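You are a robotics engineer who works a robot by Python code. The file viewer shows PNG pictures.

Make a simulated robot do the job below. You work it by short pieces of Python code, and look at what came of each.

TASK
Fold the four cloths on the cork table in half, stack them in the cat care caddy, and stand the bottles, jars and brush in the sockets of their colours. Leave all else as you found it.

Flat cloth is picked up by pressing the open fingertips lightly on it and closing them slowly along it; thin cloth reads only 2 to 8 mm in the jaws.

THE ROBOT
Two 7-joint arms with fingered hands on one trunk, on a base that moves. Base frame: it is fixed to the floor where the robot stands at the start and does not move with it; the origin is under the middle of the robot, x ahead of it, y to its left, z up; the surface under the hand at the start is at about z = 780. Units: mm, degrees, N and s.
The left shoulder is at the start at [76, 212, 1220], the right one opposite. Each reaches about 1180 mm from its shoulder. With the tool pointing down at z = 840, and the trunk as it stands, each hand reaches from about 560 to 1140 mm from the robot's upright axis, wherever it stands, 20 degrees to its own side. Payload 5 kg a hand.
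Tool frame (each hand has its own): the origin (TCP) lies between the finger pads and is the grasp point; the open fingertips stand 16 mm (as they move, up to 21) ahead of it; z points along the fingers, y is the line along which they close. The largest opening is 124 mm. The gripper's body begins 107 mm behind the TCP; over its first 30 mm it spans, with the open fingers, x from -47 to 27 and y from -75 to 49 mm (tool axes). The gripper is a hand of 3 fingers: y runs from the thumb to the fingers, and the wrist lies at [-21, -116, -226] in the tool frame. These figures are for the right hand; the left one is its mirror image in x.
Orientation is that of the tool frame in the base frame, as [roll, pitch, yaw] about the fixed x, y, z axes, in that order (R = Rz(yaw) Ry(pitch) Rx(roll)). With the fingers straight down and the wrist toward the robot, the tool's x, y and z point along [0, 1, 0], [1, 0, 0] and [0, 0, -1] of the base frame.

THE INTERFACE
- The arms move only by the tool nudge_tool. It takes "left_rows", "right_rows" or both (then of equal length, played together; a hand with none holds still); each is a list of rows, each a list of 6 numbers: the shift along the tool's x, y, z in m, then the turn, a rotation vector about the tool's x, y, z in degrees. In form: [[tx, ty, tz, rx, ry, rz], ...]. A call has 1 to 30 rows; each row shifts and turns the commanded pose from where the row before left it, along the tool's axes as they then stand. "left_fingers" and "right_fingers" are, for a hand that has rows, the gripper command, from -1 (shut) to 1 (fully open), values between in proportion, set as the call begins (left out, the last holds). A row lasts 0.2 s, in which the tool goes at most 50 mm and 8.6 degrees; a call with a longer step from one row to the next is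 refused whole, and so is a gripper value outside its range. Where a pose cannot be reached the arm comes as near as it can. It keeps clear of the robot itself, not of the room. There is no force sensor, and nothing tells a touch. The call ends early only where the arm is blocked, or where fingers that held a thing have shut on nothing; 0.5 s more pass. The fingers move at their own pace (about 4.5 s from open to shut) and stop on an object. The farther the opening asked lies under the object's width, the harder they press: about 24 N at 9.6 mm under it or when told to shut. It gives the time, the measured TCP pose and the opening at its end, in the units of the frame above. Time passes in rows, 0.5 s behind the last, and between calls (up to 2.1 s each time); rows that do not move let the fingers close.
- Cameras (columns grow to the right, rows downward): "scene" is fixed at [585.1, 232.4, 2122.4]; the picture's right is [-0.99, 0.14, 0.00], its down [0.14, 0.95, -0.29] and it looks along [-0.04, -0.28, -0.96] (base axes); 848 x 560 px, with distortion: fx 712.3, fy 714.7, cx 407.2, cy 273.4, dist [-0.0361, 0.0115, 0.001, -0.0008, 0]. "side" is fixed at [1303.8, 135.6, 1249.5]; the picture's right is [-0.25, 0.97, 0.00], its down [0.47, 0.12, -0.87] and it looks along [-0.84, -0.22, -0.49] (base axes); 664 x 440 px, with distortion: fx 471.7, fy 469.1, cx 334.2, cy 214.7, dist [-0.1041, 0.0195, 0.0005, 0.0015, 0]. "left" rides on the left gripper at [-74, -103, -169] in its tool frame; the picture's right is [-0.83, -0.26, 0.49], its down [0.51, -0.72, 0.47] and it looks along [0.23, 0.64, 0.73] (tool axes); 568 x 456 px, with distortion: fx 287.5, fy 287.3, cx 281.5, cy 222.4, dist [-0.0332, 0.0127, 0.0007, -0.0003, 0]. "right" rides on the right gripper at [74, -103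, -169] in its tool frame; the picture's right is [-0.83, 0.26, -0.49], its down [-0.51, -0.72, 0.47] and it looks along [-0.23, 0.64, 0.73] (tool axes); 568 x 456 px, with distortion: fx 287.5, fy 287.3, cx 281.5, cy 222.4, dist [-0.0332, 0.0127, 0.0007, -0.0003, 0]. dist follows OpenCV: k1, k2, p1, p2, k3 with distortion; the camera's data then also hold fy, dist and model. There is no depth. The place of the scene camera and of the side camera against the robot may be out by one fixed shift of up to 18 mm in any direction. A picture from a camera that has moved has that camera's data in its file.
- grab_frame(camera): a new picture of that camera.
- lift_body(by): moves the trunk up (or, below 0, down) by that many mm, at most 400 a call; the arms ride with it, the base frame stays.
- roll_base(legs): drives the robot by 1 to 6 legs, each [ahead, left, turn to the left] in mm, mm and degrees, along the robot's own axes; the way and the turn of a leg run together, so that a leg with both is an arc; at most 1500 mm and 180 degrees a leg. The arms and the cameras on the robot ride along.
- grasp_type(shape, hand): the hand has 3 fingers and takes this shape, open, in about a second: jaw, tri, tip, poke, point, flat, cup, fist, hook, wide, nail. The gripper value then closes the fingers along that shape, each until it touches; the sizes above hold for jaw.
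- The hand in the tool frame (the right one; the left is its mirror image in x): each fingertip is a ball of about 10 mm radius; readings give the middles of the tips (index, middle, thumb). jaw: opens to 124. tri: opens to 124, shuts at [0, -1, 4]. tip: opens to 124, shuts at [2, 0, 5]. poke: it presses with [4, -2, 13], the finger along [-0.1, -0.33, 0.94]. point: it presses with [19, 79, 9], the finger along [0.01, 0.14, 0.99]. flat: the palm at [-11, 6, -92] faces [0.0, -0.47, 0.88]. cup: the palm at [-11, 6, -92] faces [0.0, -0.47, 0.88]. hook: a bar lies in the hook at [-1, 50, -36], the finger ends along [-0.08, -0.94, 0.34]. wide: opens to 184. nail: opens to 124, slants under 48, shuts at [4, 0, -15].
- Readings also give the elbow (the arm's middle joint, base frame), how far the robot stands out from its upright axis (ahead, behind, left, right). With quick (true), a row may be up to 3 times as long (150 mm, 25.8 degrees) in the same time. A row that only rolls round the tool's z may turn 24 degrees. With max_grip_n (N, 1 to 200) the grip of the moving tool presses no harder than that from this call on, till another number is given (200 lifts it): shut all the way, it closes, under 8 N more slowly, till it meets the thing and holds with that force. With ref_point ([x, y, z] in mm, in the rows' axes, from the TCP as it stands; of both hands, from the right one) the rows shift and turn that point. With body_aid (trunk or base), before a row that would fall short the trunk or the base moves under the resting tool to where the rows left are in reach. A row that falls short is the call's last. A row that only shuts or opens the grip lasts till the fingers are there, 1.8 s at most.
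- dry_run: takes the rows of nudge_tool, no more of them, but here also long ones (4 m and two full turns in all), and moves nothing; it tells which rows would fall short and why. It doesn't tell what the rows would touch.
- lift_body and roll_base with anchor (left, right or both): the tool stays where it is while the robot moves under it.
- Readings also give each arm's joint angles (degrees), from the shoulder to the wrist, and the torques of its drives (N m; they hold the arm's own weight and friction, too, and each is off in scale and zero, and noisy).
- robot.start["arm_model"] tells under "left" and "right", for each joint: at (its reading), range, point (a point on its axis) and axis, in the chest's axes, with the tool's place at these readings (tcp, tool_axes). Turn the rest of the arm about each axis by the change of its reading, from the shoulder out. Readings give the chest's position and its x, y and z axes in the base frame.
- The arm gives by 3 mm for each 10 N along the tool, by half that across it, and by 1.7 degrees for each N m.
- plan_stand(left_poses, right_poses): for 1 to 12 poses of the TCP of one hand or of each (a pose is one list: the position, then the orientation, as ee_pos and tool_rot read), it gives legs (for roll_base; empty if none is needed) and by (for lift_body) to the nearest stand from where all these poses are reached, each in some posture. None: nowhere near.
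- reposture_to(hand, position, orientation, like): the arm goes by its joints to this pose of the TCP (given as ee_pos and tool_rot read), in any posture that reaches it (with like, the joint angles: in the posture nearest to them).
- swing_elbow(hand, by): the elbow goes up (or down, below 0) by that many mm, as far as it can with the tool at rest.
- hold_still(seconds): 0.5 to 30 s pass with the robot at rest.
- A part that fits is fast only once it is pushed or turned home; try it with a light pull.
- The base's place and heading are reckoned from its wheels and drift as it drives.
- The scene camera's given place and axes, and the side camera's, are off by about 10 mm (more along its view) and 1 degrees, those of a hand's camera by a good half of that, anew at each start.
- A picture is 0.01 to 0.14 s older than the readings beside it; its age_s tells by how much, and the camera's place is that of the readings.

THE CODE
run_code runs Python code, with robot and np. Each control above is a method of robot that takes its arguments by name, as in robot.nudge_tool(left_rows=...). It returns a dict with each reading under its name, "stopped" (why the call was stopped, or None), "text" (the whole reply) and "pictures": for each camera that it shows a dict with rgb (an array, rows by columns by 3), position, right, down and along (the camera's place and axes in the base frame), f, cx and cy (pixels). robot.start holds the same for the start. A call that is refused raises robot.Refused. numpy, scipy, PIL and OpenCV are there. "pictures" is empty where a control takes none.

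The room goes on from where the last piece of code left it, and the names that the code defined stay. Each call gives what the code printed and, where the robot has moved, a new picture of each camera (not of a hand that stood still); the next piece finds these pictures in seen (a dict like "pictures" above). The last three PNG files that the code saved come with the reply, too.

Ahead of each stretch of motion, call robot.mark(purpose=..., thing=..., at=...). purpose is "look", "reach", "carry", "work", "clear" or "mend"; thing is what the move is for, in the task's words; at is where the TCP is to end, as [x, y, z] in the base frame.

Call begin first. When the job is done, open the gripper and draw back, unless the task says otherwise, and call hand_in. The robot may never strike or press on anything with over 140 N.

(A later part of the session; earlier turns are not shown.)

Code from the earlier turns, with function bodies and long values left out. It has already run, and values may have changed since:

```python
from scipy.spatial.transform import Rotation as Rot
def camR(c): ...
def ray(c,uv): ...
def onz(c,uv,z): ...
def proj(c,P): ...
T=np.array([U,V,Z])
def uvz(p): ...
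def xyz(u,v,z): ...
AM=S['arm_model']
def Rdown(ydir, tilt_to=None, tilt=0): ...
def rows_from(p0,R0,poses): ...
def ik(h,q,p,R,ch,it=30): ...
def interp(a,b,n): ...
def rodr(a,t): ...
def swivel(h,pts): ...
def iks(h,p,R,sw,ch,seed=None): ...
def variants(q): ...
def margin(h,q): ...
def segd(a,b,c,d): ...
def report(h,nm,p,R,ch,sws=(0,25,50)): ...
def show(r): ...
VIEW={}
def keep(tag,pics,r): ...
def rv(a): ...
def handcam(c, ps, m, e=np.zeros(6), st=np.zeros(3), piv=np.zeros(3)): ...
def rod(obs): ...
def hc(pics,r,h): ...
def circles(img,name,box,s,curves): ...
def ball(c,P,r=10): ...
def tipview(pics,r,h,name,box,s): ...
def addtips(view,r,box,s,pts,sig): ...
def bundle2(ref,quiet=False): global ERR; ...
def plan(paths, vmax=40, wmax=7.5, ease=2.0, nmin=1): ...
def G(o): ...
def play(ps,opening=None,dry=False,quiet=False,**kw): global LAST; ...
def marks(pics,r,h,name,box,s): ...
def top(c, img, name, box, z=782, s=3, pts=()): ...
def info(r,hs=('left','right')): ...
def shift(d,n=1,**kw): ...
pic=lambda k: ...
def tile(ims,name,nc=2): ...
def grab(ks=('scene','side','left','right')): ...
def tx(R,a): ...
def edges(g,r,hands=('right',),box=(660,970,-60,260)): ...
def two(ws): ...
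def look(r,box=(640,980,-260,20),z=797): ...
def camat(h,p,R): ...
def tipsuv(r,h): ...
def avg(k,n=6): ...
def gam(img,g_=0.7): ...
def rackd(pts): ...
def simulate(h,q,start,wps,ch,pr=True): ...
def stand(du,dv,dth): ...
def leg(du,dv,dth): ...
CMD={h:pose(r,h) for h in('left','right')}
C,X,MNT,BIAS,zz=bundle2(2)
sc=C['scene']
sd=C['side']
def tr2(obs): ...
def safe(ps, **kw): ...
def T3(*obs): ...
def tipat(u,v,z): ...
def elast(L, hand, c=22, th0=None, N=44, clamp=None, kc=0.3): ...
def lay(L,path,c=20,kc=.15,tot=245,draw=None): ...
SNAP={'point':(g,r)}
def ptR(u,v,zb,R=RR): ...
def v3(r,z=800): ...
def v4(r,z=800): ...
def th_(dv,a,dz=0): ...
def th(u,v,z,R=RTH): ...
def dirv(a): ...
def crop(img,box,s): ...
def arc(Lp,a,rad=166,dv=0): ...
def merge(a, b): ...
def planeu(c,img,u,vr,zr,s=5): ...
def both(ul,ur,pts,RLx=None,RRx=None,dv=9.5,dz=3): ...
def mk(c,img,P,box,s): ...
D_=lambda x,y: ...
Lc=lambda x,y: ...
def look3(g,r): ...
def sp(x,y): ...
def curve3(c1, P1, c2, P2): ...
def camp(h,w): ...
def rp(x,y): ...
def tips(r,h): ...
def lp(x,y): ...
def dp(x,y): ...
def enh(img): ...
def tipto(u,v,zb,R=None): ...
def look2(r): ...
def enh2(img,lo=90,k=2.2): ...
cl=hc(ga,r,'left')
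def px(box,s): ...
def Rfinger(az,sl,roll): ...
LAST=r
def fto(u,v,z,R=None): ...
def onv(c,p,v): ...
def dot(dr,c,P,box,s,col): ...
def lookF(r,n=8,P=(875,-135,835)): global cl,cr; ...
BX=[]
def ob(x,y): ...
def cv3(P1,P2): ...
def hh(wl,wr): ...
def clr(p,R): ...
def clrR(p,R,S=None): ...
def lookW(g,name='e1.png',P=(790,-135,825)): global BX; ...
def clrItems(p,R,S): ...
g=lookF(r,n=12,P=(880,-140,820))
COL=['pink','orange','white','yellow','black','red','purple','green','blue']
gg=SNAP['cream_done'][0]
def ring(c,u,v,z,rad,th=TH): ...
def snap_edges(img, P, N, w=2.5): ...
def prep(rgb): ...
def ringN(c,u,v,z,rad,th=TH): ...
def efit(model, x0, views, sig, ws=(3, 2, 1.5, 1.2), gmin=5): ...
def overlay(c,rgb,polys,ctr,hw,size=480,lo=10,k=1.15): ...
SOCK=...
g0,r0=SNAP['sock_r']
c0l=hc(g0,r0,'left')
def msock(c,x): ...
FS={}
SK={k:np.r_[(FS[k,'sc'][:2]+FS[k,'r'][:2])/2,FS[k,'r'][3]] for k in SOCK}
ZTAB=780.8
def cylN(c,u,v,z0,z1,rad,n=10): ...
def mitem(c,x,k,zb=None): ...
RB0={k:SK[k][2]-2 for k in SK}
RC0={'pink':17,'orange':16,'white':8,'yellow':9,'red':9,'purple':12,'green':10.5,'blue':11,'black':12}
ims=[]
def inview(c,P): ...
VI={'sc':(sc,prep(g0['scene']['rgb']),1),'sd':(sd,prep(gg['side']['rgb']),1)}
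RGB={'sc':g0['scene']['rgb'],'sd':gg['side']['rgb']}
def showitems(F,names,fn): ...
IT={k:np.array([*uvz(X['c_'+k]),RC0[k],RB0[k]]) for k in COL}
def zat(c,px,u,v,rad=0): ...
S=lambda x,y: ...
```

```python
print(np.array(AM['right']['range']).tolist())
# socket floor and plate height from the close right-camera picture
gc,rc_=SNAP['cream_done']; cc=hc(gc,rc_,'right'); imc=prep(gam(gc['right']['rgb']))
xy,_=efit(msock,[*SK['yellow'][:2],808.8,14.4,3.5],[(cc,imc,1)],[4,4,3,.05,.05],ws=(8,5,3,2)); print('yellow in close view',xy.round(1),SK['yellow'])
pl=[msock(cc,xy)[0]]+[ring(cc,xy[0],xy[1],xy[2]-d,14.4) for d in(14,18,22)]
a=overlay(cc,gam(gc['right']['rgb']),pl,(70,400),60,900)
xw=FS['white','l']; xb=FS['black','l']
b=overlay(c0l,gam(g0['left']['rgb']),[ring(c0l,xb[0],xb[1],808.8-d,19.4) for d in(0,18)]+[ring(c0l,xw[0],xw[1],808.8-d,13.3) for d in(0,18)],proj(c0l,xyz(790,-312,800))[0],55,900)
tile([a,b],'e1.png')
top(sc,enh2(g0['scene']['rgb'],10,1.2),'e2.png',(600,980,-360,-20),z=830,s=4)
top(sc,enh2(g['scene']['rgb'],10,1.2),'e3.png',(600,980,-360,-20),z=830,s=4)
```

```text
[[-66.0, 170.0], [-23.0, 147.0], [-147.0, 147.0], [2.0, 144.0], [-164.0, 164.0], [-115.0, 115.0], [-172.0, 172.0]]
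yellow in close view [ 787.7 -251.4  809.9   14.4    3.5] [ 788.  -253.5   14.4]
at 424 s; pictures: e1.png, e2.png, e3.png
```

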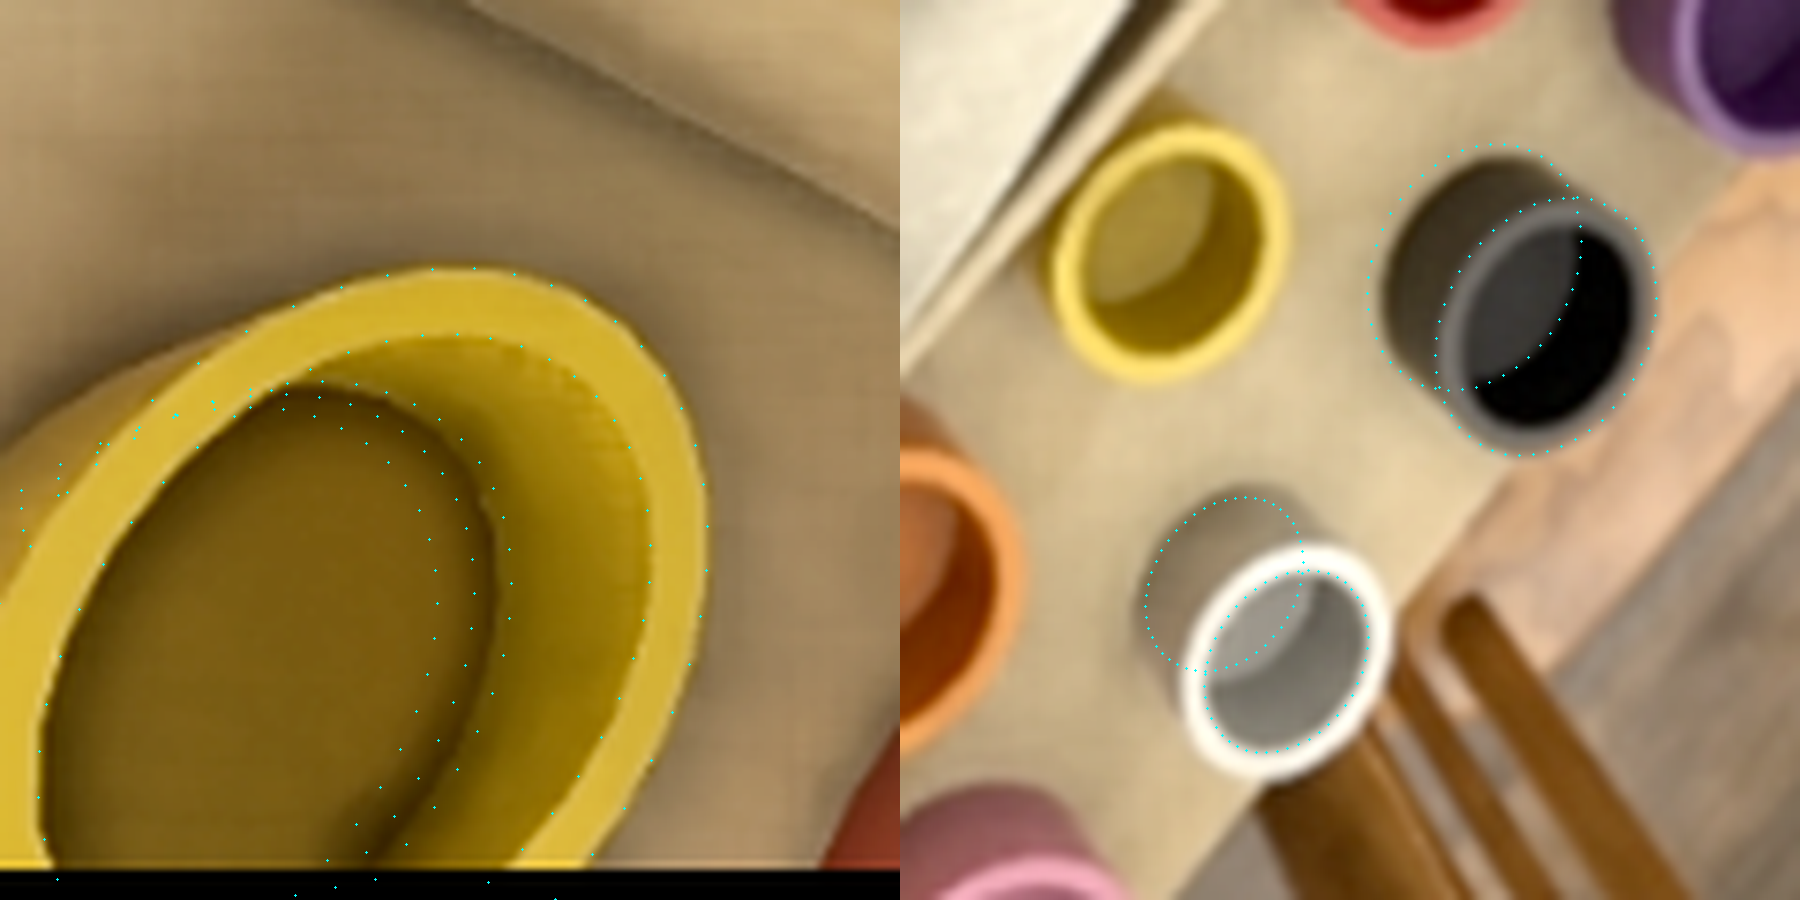

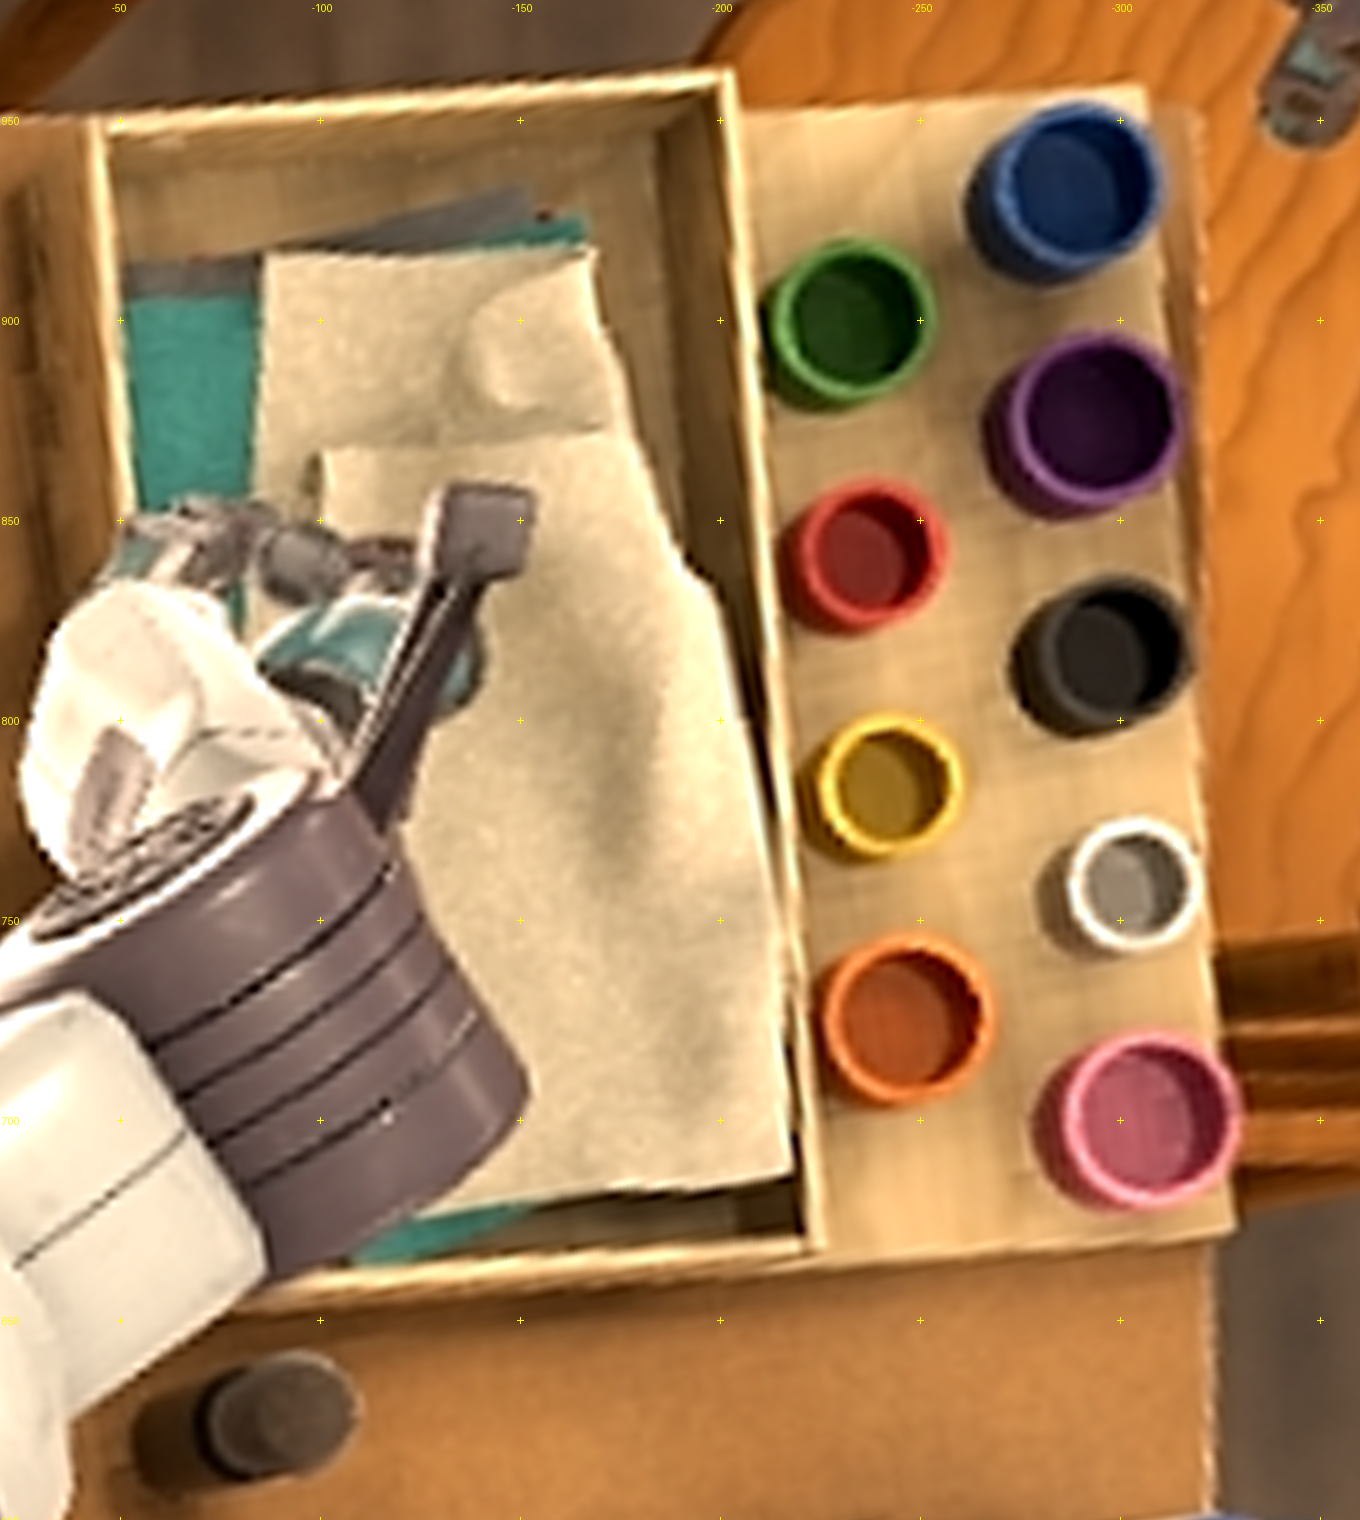

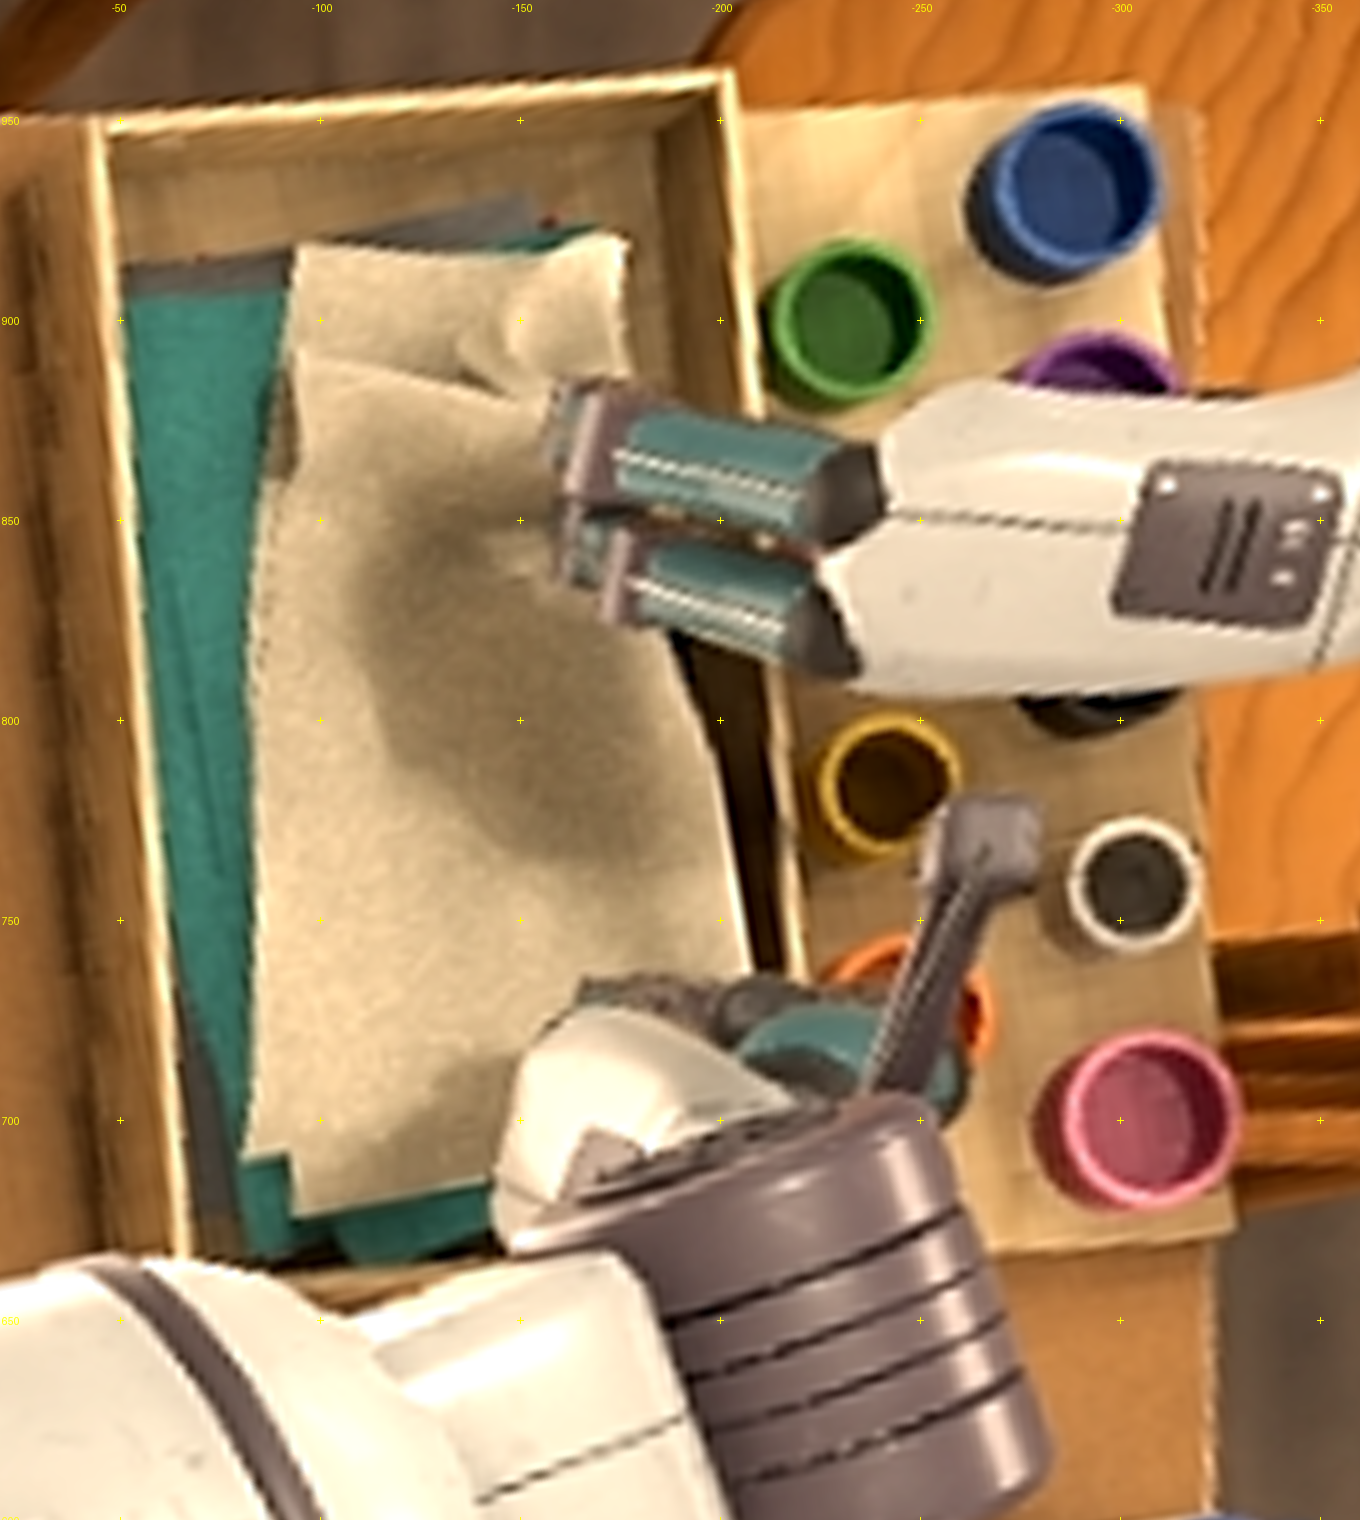

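```python
BX.clear(); ims=[]
P=xyz(700,-420,850)
for c,im,hw in((sc,g0['scene']['rgb'],50),(cl,gam(g['left']['rgb']),120),(c0l,gam(g0['left']['rgb']),120),(sd,g['side']['rgb'],75)):
    x,y=proj(c,P[None])[0]; x=np.clip(x,hw,im.shape[1]-hw); y=np.clip(y,hw*.8,im.shape[0]-hw*.8); bx=(int(x-hw),int(y-hw*.8),int(x-hw)+2*hw,int(y-hw*.8)+int(1.6*hw)); k=len(BX); BX.append((c,bx,480/hw,(960*(k%2),768*(k//2))))
    ims.append(crop(enh2(im,10,1.2),bx,480/hw).resize((960,768)))
tile(ims,'e1.png')
```

```text
at 424 s; pictures: e1.png
```

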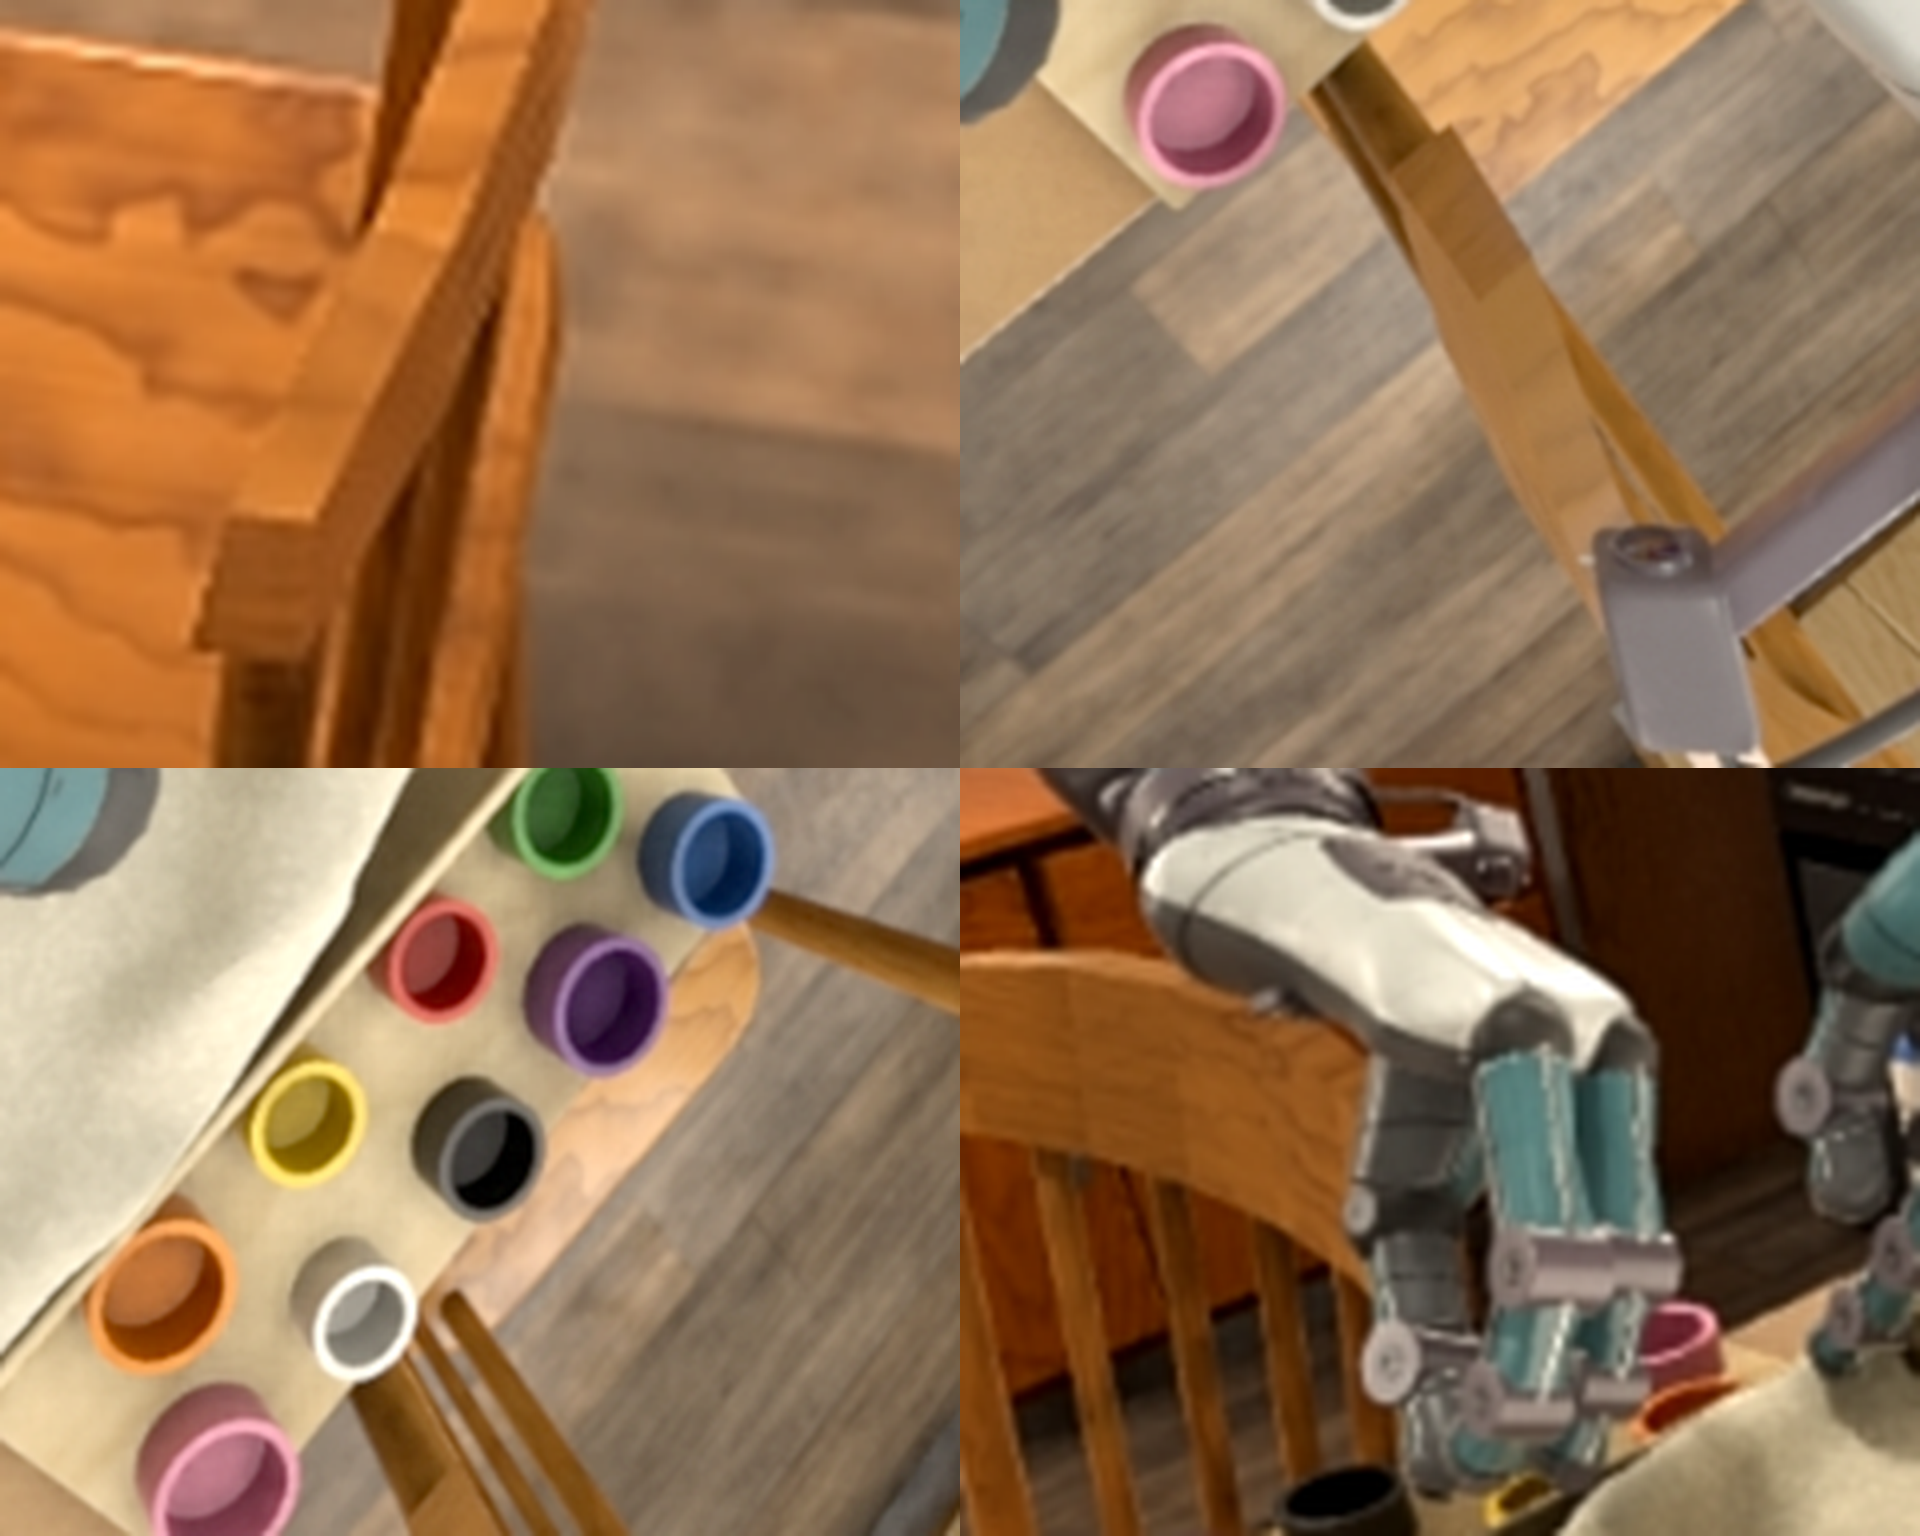

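```python
print(T3(ob(227,517),ob(1532,260)),T3(ob(318,521),ob(1481,297)),T3(ob(195,648),ob(1452,127)))
cv3([(380,225),(300,370)],[(960,955),(1080,950),(1180,965),(1360,1040)][::-1] if False else [(960,955+0),(1080,950),(1180,965),(1360,1040)])
def boxpts(x0,x1,y0,y1,h0,h1,st=5):
    a=[np.linspace(p,q,max(2,int(abs(q-p)/st)+1)) for p,q in((x0,x1),(y0,y1),(h0,h1))]
    P=np.stack(np.meshgrid(*a,indexing='ij'),-1).reshape(-1,3); P[:,2]=4-P[:,2]; return P
def handpts(o):
    t=o/2+10
    return np.vstack([boxpts(-26,19,t-8,t+10,-10,0),boxpts(-30,24,t-8,t+26,2,12),boxpts(-30,24,t-2,min(t+35,91),12,105),
      boxpts(-10,10,-t-10,-t+8,-10,0),boxpts(-14,14,-t-24,-t+8,2,30),boxpts(-22,31,-max(t+40,72),-t-5,35,100),boxpts(-47,27,-75,49,100,140,10),boxpts(50,98,-128,-78,150,195,12)])
CAPB={'green':876,'red':857,'purple':862,'yellow':842,'white':832.6,'blue':886}; SHO={'green':866,'red':846,'purple':851,'yellow':831,'white':821,'blue':876}
ZS=792.8
def item_cyls(k,placed):
    u,v,zt,rc,rb=IT[k]; dz=0
    if placed: u,v=SK[k][:2]; dz=ZS-ZTAB
    if k in CAPB: return [(u,v,zt+dz,rc),(u,v,CAPB[k]+dz-4,(rb+rc)/2),(u,v,SHO[k]+dz,rb)]
    return [(u,v,zt+dz,max(rb,rc)+.5)]
def obst(Q,done,skip=None):
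    m=(1e9,'')
    for k in COL:
        if k==skip: continue
        for u,v,z,rad in item_cyls(k,k in done):
            d=np.hypot(np.maximum(np.hypot(Q[:,0]-u,Q[:,1]-v)-rad,0),np.maximum(Q[:,2]-z,0)).min()
            if d<m[0]: m=(d,k)
    a=np.radians(4.2); cu=(Q[:,0]-668)*np.cos(a)+(Q[:,1]+225.5)*np.sin(a); cv=-(Q[:,0]-668)*np.sin(a)+(Q[:,1]+225.5)*np.cos(a)
    d=np.sqrt(np.maximum(np.maximum(-cu-2,cu-297),0)**2+np.maximum(np.maximum(-cv,cv-163),0)**2+np.maximum(Q[:,2]-np.where((cv>8)&(cv<60)&(cu>8),845,830),0)**2).min()
    if d<m[0]: m=(d,'caddy')
    d=np.sqrt(np.maximum(np.maximum(660-Q[:,0],Q[:,0]-740),0)**2+np.maximum(Q[:,1]+372,0)**2+np.maximum(Q[:,2]-890,0)**2).min()
    if d<m[0]: m=(d,'chair')
    return m
ZG={k:IT[k][2]-10 for k in CAPB}; ZG.update(pink=821.5,orange=823.5,black=818)   # fingertip centre height on the table
WG={k:2*IT[k][3] for k in COL}; WG['black']=28
def gpose(u,v,ztip,yd,ax=(-3.5,0)):
    R=Rdown(yd); return (xyz(u,v,ztip)-R@np.array([ax[0],ax[1],4.5]),R)
def hclr(w,o,done,skip): return obst((w[0]+handpts(o)@w[1].T)@T.T,done,skip)
ORDER=['pink','orange','black','white','yellow','red','purple','green','blue']
YD=list(range(-30,121,15)); print(' '*14,YD)
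for i,k in enumerate(ORDER):
    done=ORDER[:i]
    print(k.ljust(7),'pick ',[(round(c[0]),c[1][:2]) for c in(hclr(gpose(*IT[k][:2],ZG[k],y),WG[k]+16,done,k) for y in YD)])
    print(k.ljust(7),'place',[(round(c[0]),c[1][:2]) for c in(hclr(gpose(*SK[k][:2],ZG[k]+12,y),WG[k]+12,done,k) for y in YD)])
```

```text
(array([ 741.4, -358.3,  884.6]), [0.8, 0.8]) (array([ 726.1, -366.9,  875. ]), [0.5, 0.5]) (array([ 752.2, -357.7,  834.3]), [0.3, 0.3])
(array([ 721.3, -420.8,  900.5]), [0.0, 0.0])
(array([ 733.8, -383.5,  909.1]), [5.5, 5.5])
               [-30, -15, 0, 15, 30, 45, 60, 75, 90, 105, 120]
pink    pick  [(0, 'bl'), (0, 'bl'), (0, 'bl'), (0, 'bl'), (5, 'bl'), (9, 're'), (4, 're'), (11, 'or'), (8, 'or'), (7, 'or'), (8, 'or')]
pink    place [(1, 'ch'), (14, 'ch'), (25, 'ch'), (20, 'ch'), (5, 'ch'), (0, 'ch'), (0, 'ch'), (0, 'ch'), (0, 'ch'), (0, 'ch'), (0, 'ch')]
orange  pick  [(6, 're'), (8, 're'), (3, 're'), (8, 're'), (4, 'bl'), (9, 'bl'), (8, 'bl'), (6, 'bl'), (9, 'wh'), (11, 'wh'), (9, 'wh')]
orange  place [(0, 'ca'), (8, 'ca'), (14, 'ca'), (7, 'ca'), (0, 'ca'), (0, 'pi'), (0, 'pi'), (0, 'pi'), (0, 'pi'), (0, 'ca'), (0, 'ca')]
black   pick  [(0, 'ca'), (0, 'ca'), (0, 'ca'), (0, 'ca'), (0, 'ca'), (0, 'ca'), (0, 'ca'), (0, 'ca'), (5, 'ca'), (11, 'ca'), (0, 'ca')]
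black   place [(29, 'or'), (27, 'or'), (26, 'or'), (30, 'ch'), (30, 'ch'), (30, 'ch'), (23, 'ch'), (29, 'ca'), (32, 'ca'), (30, 'ca'), (22, 'or')]
white   pick  [(10, 'bl'), (16, 'bl'), (23, 'bl'), (21, 'bl'), (13, 'bl'), (2, 'bl'), (0, 'bl'), (0, 'bl'), (0, 'bl'), (0, 'bl'), (0, 'bl')]
white   place [(0, 'bl'), (0, 'bl'), (0, 'bl'), (0, 'bl'), (0, 'bl'), (0, 'bl'), (0, 'ch'), (0, 'ch'), (0, 'ch'), (3, 'ch'), (13, 'or')]
yellow  pick  [(10, 'gr'), (24, 'gr'), (30, 'bl'), (25, 'bl'), (30, 'bl'), (30, 'gr'), (18, 'gr'), (2, 'gr'), (1, 'gr'), (4, 'gr'), (2, 'gr')]
yellow  place [(0, 'bl'), (6, 'bl'), (12, 'or'), (12, 'or'), (11, 'or'), (12, 'wh'), (9, 'wh'), (9, 'wh'), (7, 'wh'), (2, 'bl'), (3, 'bl')]
red     pick  [(21, 'pu'), (26, 'pu'), (35, 'pu'), (43, 'pu'), (29, 'gr'), (12, 'gr'), (7, 'gr'), (8, 'gr'), (4, 'pu'), (7, 'gr'), (9, 'pu')]
red     place [(16, 'ye'), (8, 'ye'), (8, 'ye'), (8, 'ye'), (8, 'ye'), (8, 'bl'), (6, 'bl'), (6, 'bl'), (5, 'bl'), (10, 'bl'), (19, 'ye')]
purple  pick  [(93, 'gr'), (107, 'gr'), (116, 'gr'), (123, 'gr'), (111, 'gr'), (93, 'gr'), (80, 'gr'), (73, 'gr'), (75, 'gr'), (72, 'gr'), (67, 'gr')]
purple  place [(7, 're'), (9, 'bl'), (8, 'bl'), (7, 'bl'), (6, 'bl'), (12, 'bl'), (20, 'bl'), (12, 're'), (0, 're'), (2, 're'), (4, 're')]
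green   pick  [(84, 'bl'), (79, 'bl'), (82, 'bl'), (91, 'bl'), (105, 'bl'), (117, 'bl'), (123, 'bl'), (124, 'bl'), (106, 'bl'), (91, 'bl'), (80, 'bl')]
green   place [(19, 're'), (12, 're'), (12, 're'), (12, 're'), (12, 're'), (11, 'pu'), (9, 'pu'), (9, 'pu'), (8, 'pu'), (14, 'pu'), (21, 're')]
blue    pick  [(43, 'ch'), (41, 'ch'), (50, 'ch'), (64, 'ch'), (74, 'pi'), (80, 'pi'), (85, 'ca'), (84, 'ch'), (71, 'ch'), (59, 'ch'), (52, 'ch')]
blue    place [(6, 'gr'), (13, 'pu'), (12, 'pu'), (11, 'pu'), (10, 'pu'), (16, 'pu'), (20, 'gr'), (10, 'gr'), (2, 'gr'), (2, 'gr'), (3, 'gr')]
at 424 s; pictures: none, as the robot has not moved
```

```python
def segd(Q,a,b):
    a=np.array(a,float);b=np.array(b,float); t=np.clip((Q[:,:2]-a)@(b-a)/((b-a)@(b-a)),0,1); return np.linalg.norm(Q[:,:2]-a-t[:,None]*(b-a),axis=1)
def dchair(Q):
    d=np.minimum(segd(Q,(739,-371),(708,-440)),segd(Q,(708,-440),(670,-600)))-15
    return np.hypot(np.maximum(d,0),np.maximum(Q[:,2]-np.clip(888+(-365-Q[:,1])*.3,888,930),0)).min()
def dcaddy(Q):
    a=np.radians(4.2); cu=(Q[:,0]-668)*np.cos(a)+(Q[:,1]+225.5)*np.sin(a); cv=-(Q[:,0]-668)*np.sin(a)+(Q[:,1]+225.5)*np.cos(a)
    du=np.maximum(np.maximum(-cu-1,cu-297),0)
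    d1=np.sqrt(du**2+np.maximum(np.maximum(-cv,cv-163),0)**2+np.maximum(Q[:,2]-830,0)**2).min()
    d2=np.sqrt(np.maximum(np.maximum(15-cu,cu-260),0)**2+np.maximum(np.maximum(10-cv,cv-50),0)**2+np.maximum(Q[:,2]-843,0)**2).min()
    return min(d1,d2)
def ditem(Q,k,placed): return min(np.hypot(np.maximum(np.hypot(Q[:,0]-u,Q[:,1]-v)-rad,0),np.maximum(Q[:,2]-z,0)).min() for u,v,z,rad in item_cyls(k,placed))
def obst(Q,done,skip=None):
    return min([(ditem(Q,k,k in done),k) for k in COL if k!=skip]+[(dcaddy(Q),'caddy'),(dchair(Q),'chair')])
YD=np.arange(-30,126,5); TB={}
for k in COL:
    for ph,(uv,dz,o) in enumerate(((IT[k][:2],0,WG[k]+14),(SK[k][:2],12,WG[k]+10))):
        hp=handpts(o); st=[];tb=[]
        for y in YD:
            w=gpose(*uv,ZG[k]+dz,y); Q=(w[0]+hp@w[1].T)@T.T; st.append(min(dcaddy(Q),dchair(Q))); tb.append([[1e3 if j==k else ditem(Q,j,p) for p in(0,1)] for j in COL])
        TB[k,ph]=(np.array(st),np.array(tb))
def solve(thr,y0=80):
    best={0:[(np.abs(YD-y0)*1.0,None)]}; S={(0,-1):(np.abs(YD-y0)*1.0,[[] for _ in YD])}
    for n in range(9):
        N={}
        for (m,last),(c,paths) in S.items():
            fl=np.array([(m>>j)&1 for j in range(9)])
            for i,k in enumerate(COL):
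                if fl[i]: continue
                cl_=[np.minimum(TB[k,ph][0],TB[k,ph][1][:,np.arange(9),fl].min(1)) for ph in(0,1)]
                if max(cl_[0])<thr or max(cl_[1])<thr: continue
                D=np.abs(YD[:,None]-YD[None]); pen=[np.where(a>=thr,6*np.maximum(14-a,0),1e6) for a in cl_]
                A=c[:,None]+D; i1=A.argmin(0); c1=A.min(0)+pen[0]; B=c1[:,None]+D; i2=B.argmin(0); c2=B.min(0)+pen[1]
                key=(m|1<<i,0)
                p2=[paths[i1[i2[y]]]+[(k,int(YD[i2[y]]),round(cl_[0][i2[y]]),int(YD[y]),round(cl_[1][y]))] for y in range(len(YD))]
                if key in N:
                    o,op=N[key]; N[key]=(np.minimum(o,c2),[op[y] if o[y]<=c2[y] else p2[y] for y in range(len(YD))])
                else: N[key]=(c2,p2)
        S=N
    if not S: return None
    c,p=next(iter(S.values())); return round(c.min()),p[c.argmin()]
for thr in(5,8,10): print(thr,solve(thr))
```

```text
5 (313, [('green', 75, 27, 75, 45), ('red', 75, 17, 75, 15), ('pink', 45, 17, 10, 15), ('white', 5, 25, 5, 9), ('orange', 0, 28, 0, 14), ('purple', 0, 109, 0, 20), ('blue', 0, 60, 45, 16), ('black', 105, 12, 120, 13), ('yellow', 95, 174, 95, 8)])
8 (318, [('green', 75, 27, 75, 45), ('red', 75, 17, 75, 15), ('pink', 45, 17, 10, 15), ('white', 5, 25, 5, 9), ('orange', 0, 28, 0, 14), ('purple', 0, 109, 0, 20), ('blue', 0, 60, 45, 16), ('black', 105, 12, 120, 13), ('yellow', 75, 157, 75, 10)])
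10 (348, [('green', 75, 27, 75, 45), ('red', 75, 17, 75, 15), ('pink', 45, 17, 10, 15), ('white', -15, 15, -30, 13), ('orange', -30, 27, 0, 14), ('purple', 0, 109, 0, 20), ('blue', 0, 60, 45, 16), ('black', 105, 12, 120, 13), ('yellow', 75, 157, 75, 10)])
at 424 s; pictures: none, as the robot has not moved
```

```python
def pl6(w): return [float(a) for a in w[0]]+[float(a) for a in Rot.from_matrix(w[1]).as_euler('xyz',degrees=True)]
SEQ=[('pink',75,10),('orange',0,0),('white',5,5),('black',105,65),('yellow',45,45),('red',30,30),('purple',60,60),('green',45,30),('blue',60,60)]
def keyposes(SEQ):
    o=[]
    for k,y0,y1 in SEQ: o+=[(k+'0',gpose(*IT[k][:2],ZG[k],y0)),(k+'1',gpose(*SK[k][:2],ZG[k]+32,y1))]
    return o
KP=dict(keyposes(SEQ))
names=['pink0','orange0','white0','black0','yellow0','red0','purple0','green0','pink1','black1','green1','blue1']
o=robot.plan_stand(right_poses=[pl6(KP[n]) for n in names]); print(o['text'][:600])
for n in KP:
    o=robot.dry_run(right_rows=rows_from(*CMD['right'],[(KP[n][0]+[0,0,80],KP[n][1]),KP[n]])); print(n,o['text'].split('\nleft fingertips')[0].split('\nright fingertips')[0][:260])
```

```text
legs: [[-150.0, -75.0, 0.0]]
by: 100.0
pink0 right hand would fall short: row 1 (row 1: the arm would meet the other arm; short by 73.0 mm and 8.0 degrees; another posture of the arm reaches the last pose; with body_aid the robot looks for a place from which the rows are in reach)
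pink1 right hand would fall short: row 1, 2 (row 1: joint 4 at its end (1 is at the shoulder); short by 35.0 mm and 14.0 degrees; another posture of the arm reaches the last pose; with body_aid the robot looks for a place from which the rows are in reach)
orange0 right hand would fall short: row 1, 2 (row 1: joint 4 at its end (1 is at the shoulder); short by 141.0 mm and 48.0 degrees; the last pose is in reach with the trunk moved by 100.0 mm; with body_aid the robot looks for a place from which the rows are in reach)
orange1 every row is in reach
white0 right hand would fall short: row 1, 2 (row 1: joint 4 at its end (1 is at the shoulder); short by 133.0 mm and 45.0 degrees; the last pose is in reach with the trunk moved by 100.0 mm; with body_aid the robot looks for a place from which the rows are in reach)
white1 every row is in reach
black0 right hand would fall short: row 1, 2 (row 1: the arm would meet the other arm; short by 18.0 mm and 3.0 degrees; the last pose is in reach with the trunk moved by 100.0 mm; with body_aid the robot looks for a place from which the rows are in reach)
black1 every row is in reach
yellow0 right hand would fall short: row 1, 2 (row 1: joint 4 at its end (1 is at the shoulder); short by 213.0 mm and 30.0 degrees; no clear posture reaches the last pose from here; it does with the base 71.0 mm ahead and 71.0 to the left and the trunk moved by 150.0
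yellow1 every row is in reach
red0 right hand would fall short: row 1, 2 (row 1: joint 4 at its end (1 is at the shoulder); short by 210.0 mm and 38.0 degrees; no clear posture reaches the last pose from here; it does with the base 0.0 mm ahead and 100.0 to the left and the trunk moved by 150.0
red1 every row is in reach
purple0 right hand would fall short: row 1, 2 (row 1: joint 4 at its end (1 is at the shoulder); short by 220.0 mm and 23.0 degrees; no clear posture reaches the last pose from here; it does with the base -71.0 mm ahead and -71.0 to the left; it does with the tool tur
purple1 every row is in reach
green0 right hand would fall short: row 1, 2 (row 1: joint 4 at its end (1 is at the shoulder); short by 235.0 mm and 32.0 degrees; no clear posture reaches the last pose from here; it does with the base -71.0 mm ahead and 71.0 to the left and the trunk moved by 150.
green1 every row is in reach
blue0 right hand would fall short: row 1, 2 (row 1: joint 4 at its end (1 is at the shoulder); short by 98.0 mm and 14.0 degrees; the last pose is in reach with the trunk moved by 100.0 mm; with body_aid the robot looks for a place from which the rows are in reach)
blue1 every row is in reach
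at 424 s; pictures: scene, side
```

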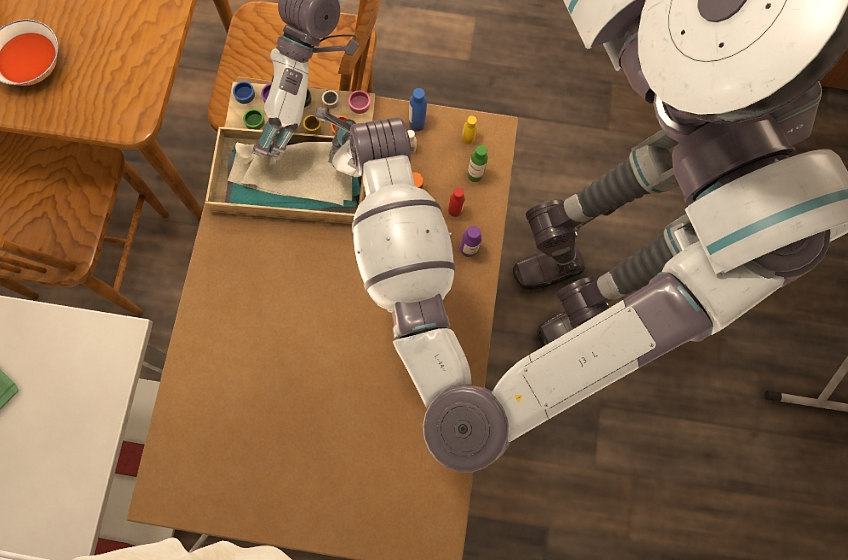

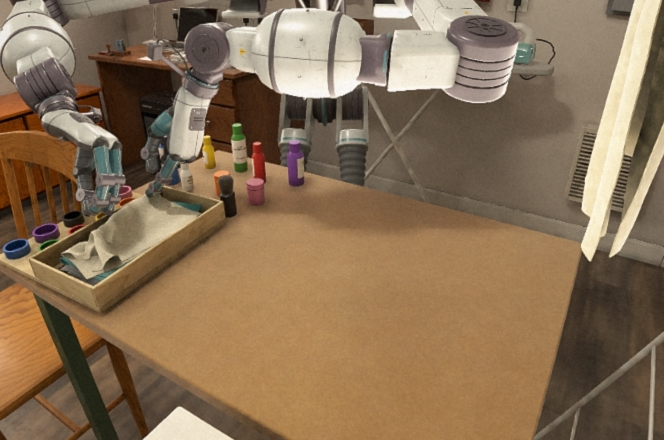

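```python
RG=np.array(AM['right']['range'])
def evalstand(du,dv,dth,dz,SEQ,pr=False):
    ch=stand(du,dv,dth); ch=(ch[0]+[0,0,dz],ch[1]); q=np.array(LAST['right_joint angles']); mg=np.full(7,1e3); em=0; j4=[]
    M=rv([0,0,dth]); b=np.r_[LAST['robot x, y, heading'][:2],0]
    cur=(M@(CMD['right'][0]-b)+b+xyz(du,dv,dz),M@CMD['right'][1])
    for n,w in keyposes(SEQ):
        up=(w[0]+[0,0,70],w[1])
        for p,R in interp(cur,up,4)+[w,up]:
            q,ep,er,pts=ik('right',q,p,R,ch,15); em=max(em,ep); mg=np.minimum(mg,np.minimum(q-RG[:,0],RG[:,1]-q)); j4.append(q[3])
        cur=up
        if pr: print(n,q.round(0),round(ep,1),uvz(pts[3]).round(0))
    return round(em,1),mg.round(0).astype(int).tolist(),round(min(j4)),round(max(j4))
import time; t0=time.time()
for du,dv,dth,dz in((-200,0,0,0),(-260,0,0,0),(-300,-60,0,0),(-220,-100,0,100),(-260,0,0,100),(-220,0,0,100),(-225,0,-28.5,0),(-225,0,-28.5,100),(-180,0,-28.5,100),(-200,100,-28.5,100),(-220,0,-15,100),(-240,-200,0,100)):
    print((du,dv,dth,dz),evalstand(du,dv,dth,dz,SEQ))
print(time.time()-t0)
```

```text
(-200, 0, 0, 0) (np.float64(41.2), [68, 48, 69, 0, 62, 19, 78], 58, 144)
(-260, 0, 0, 0) (np.float64(0.1), [60, 52, 70, 4, 60, 25, 83], 34, 140)
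(-300, -60, 0, 0) (np.float64(15.3), [52, 52, 70, 0, 62, 24, 85], 2, 133)
(-220, -100, 0, 100) (np.float64(0.1), [68, 66, 68, 6, 65, 20, 80], 46, 138)
(-260, 0, 0, 100) (np.float64(0.1), [65, 56, 63, 7, 56, 31, 81], 25, 137)
(-220, 0, 0, 100) (np.float64(0.1), [69, 54, 64, 2, 59, 27, 79], 46, 142)
(-225, 0, -28.5, 0) (np.float64(36.6), [54, 24, 63, 2, 63, 21, 93], 4, 131)
(-225, 0, -28.5, 100) (np.float64(45.5), [60, 23, 59, 0, 59, 26, 96], 2, 128)
(-180, 0, -28.5, 100) (np.float64(0.5), [61, 27, 60, 8, 62, 22, 95], 10, 134)
(-200, 100, -28.5, 100) (np.float64(23.7), [58, 29, 59, 0, 56, 30, 97], 2, 133)
(-220, 0, -15, 100) (np.float64(0.1), [62, 47, 63, 8, 60, 25, 90], 22, 136)
(-240, -200, 0, 100) (np.float64(0.1), [65, 54, 68, 14, 69, 18, 82], 32, 130)
1.6891250610351562
at 424 s; pictures: none, as the robot has not moved
```

```python
print(LAST['stands out'])
for p in((1690/2.2,872/2.2),(1808/2.2,885/2.2)): print('foot',uvz(onz(sc,p,15)).round(0))
for p in((835,135),(1000,150),(1380,180),(1380,165)):
    d=uvz(ray(sd,(p[0]/2.5,p[1]/2.5))); c=uvz(sd['position']); print(p,[(c+d*(u-c[0])/d[0]).round(0) for u in(-540,-730)])
print('dresser',uvz(onz(sc,(1812/2.2,195/2.2),0)).round(0),uvz(onz(sc,(1812/2.2,195/2.2),700)).round(0))
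SA=[('pink',75,10),('orange',0,0),('white',5,5),('black',105,65),('yellow',55,45),('red',40,30),('purple',70,55),('green',70,30),('blue',50,50)]
for du,dv,dth,dz in((-240,-60,0,0),(-255,-60,0,0),(-240,-120,0,0),(-230,-120,0,80),(-240,-80,0,80),(-225,-60,-10,0),(-215,-60,-10,80),(-200,-30,-20,0),(-190,-30,-20,80)):
    print((du,dv,dth,dz),evalstand(du,dv,dth,dz,SA))
evalstand(-240,-100,0,0,SA,True)
```

```text
[720.0, 260.0, 370.0, 760.0]
foot [-543.  -10.   15.]
foot [-705.  -19.   15.]
(835, 135) [array([-540., -550.,  860.]), array([-730., -666.,  818.])]
(1000, 150) [array([-540., -246.,  867.]), array([-730., -329.,  826.])]
(1380, 180) [array([-540.,  320.,  894.]), array([-730.,  299.,  856.])]
(1380, 165) [array([-540.,  316.,  914.]), array([-730.,  294.,  878.])]
dresser [ -727. -1094.     0.] [-315. -595.  700.]
(-240, -60, 0, 0) (np.float64(0.1), [64, 59, 74, 7, 65, 19, 81], 51, 137)
(-255, -60, 0, 0) (np.float64(0.1), [62, 60, 74, 9, 64, 20, 82], 46, 135)
(-240, -120, 0, 0) (np.float64(0.1), [63, 66, 73, 8, 68, 15, 81], 50, 136)
(-230, -120, 0, 80) (np.float64(0.1), [68, 64, 70, 10, 70, 19, 81], 50, 134)
(-240, -80, 0, 80) (np.float64(0.1), [67, 65, 70, 10, 67, 22, 81], 47, 134)
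(-225, -60, -10, 0) (np.float64(0.1), [61, 59, 70, 9, 67, 16, 85], 46, 135)
(-215, -60, -10, 80) (np.float64(0.1), [65, 58, 68, 11, 70, 20, 86], 46, 133)
(-200, -30, -20, 0) (np.float64(0.1), [59, 48, 68, 10, 68, 16, 88], 43, 134)
(-190, -30, -20, 80) (np.float64(0.1), [64, 49, 65, 12, 71, 19, 90], 43, 132)
pink0 [ 94.  51. -70. 109.  70. -58.   9.] 0.0 [ 454. -620. 1095.]
pink1 [ 91.  69. -65. 111.  49. -73.  62.] 0.0 [ 391. -752. 1143.]
orange0 [ 91.  50. -70. 120.  37. -99.  90.] 0.0 [ 452. -614. 1078.]
orange1 [ 93.  59. -65. 104.  43. -83.  71.] 0.0 [ 434. -679. 1118.]
white0 [ 89.  62. -67. 124.  41. -89.  81.] 0.0 [ 415. -708. 1112.]
white1 [ 94.  64. -64. 101.  49. -76.  60.] 0.0 [ 415. -718. 1136.]
black0 [ 94.  46. -66.  89.  97. -66. -42.] 0.0 [ 465. -583. 1089.]
black1 [ 95.  60. -63.  75.  94. -60. -28.] 0.0 [ 433. -686. 1131.]
yellow0 [ 87.  82. -68. 136.  61. -55.  34.] 0.1 [ 328. -824. 1179.]
yellow1 [ 97.  60. -65.  89.  73. -60.  11.] 0.0 [ 435. -686. 1140.]
red0 [ 94.  55. -70. 130.  47. -80.  61.] 0.0 [ 445. -651. 1107.]
red1 [101.  55. -66.  81.  64. -64.  24.] 0.0 [ 456. -644. 1144.]
purple0 [ 96.  49. -71. 125.  60. -68.  33.] 0.0 [ 463. -602. 1103.]
purple1 [102.  55. -64.  66.  89. -63. -21.] 0.0 [ 457. -645. 1152.]
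green0 [ 94.  71. -68. 134.  70. -59.  23.] 0.0 [ 384. -764. 1157.]
green1 [105.  49. -66.  67.  67. -63.  16.] 0.0 [ 476. -596. 1157.]
blue0 [ 94.  79. -66. 123.  71. -58.  26.] 0.0 [ 346. -808. 1182.]
blue1 [107.  47. -63.  51.  86. -65. -23.] 0.0 [ 481. -584. 1168.]
at 424 s; pictures: none, as the robot has not moved
```

```python
ims=[crop(enh2(im,10,1.2),(280,10,600,220),3) for im in(robot.start['pictures']['side']['rgb'],SNAP['point'][0]['side']['rgb'],SNAP['red'][0]['side']['rgb'],SNAP['slip'][0]['side']['rgb'])]
tile(ims,'e1.png')
```

```text
at 424 s; pictures: e1.png
```

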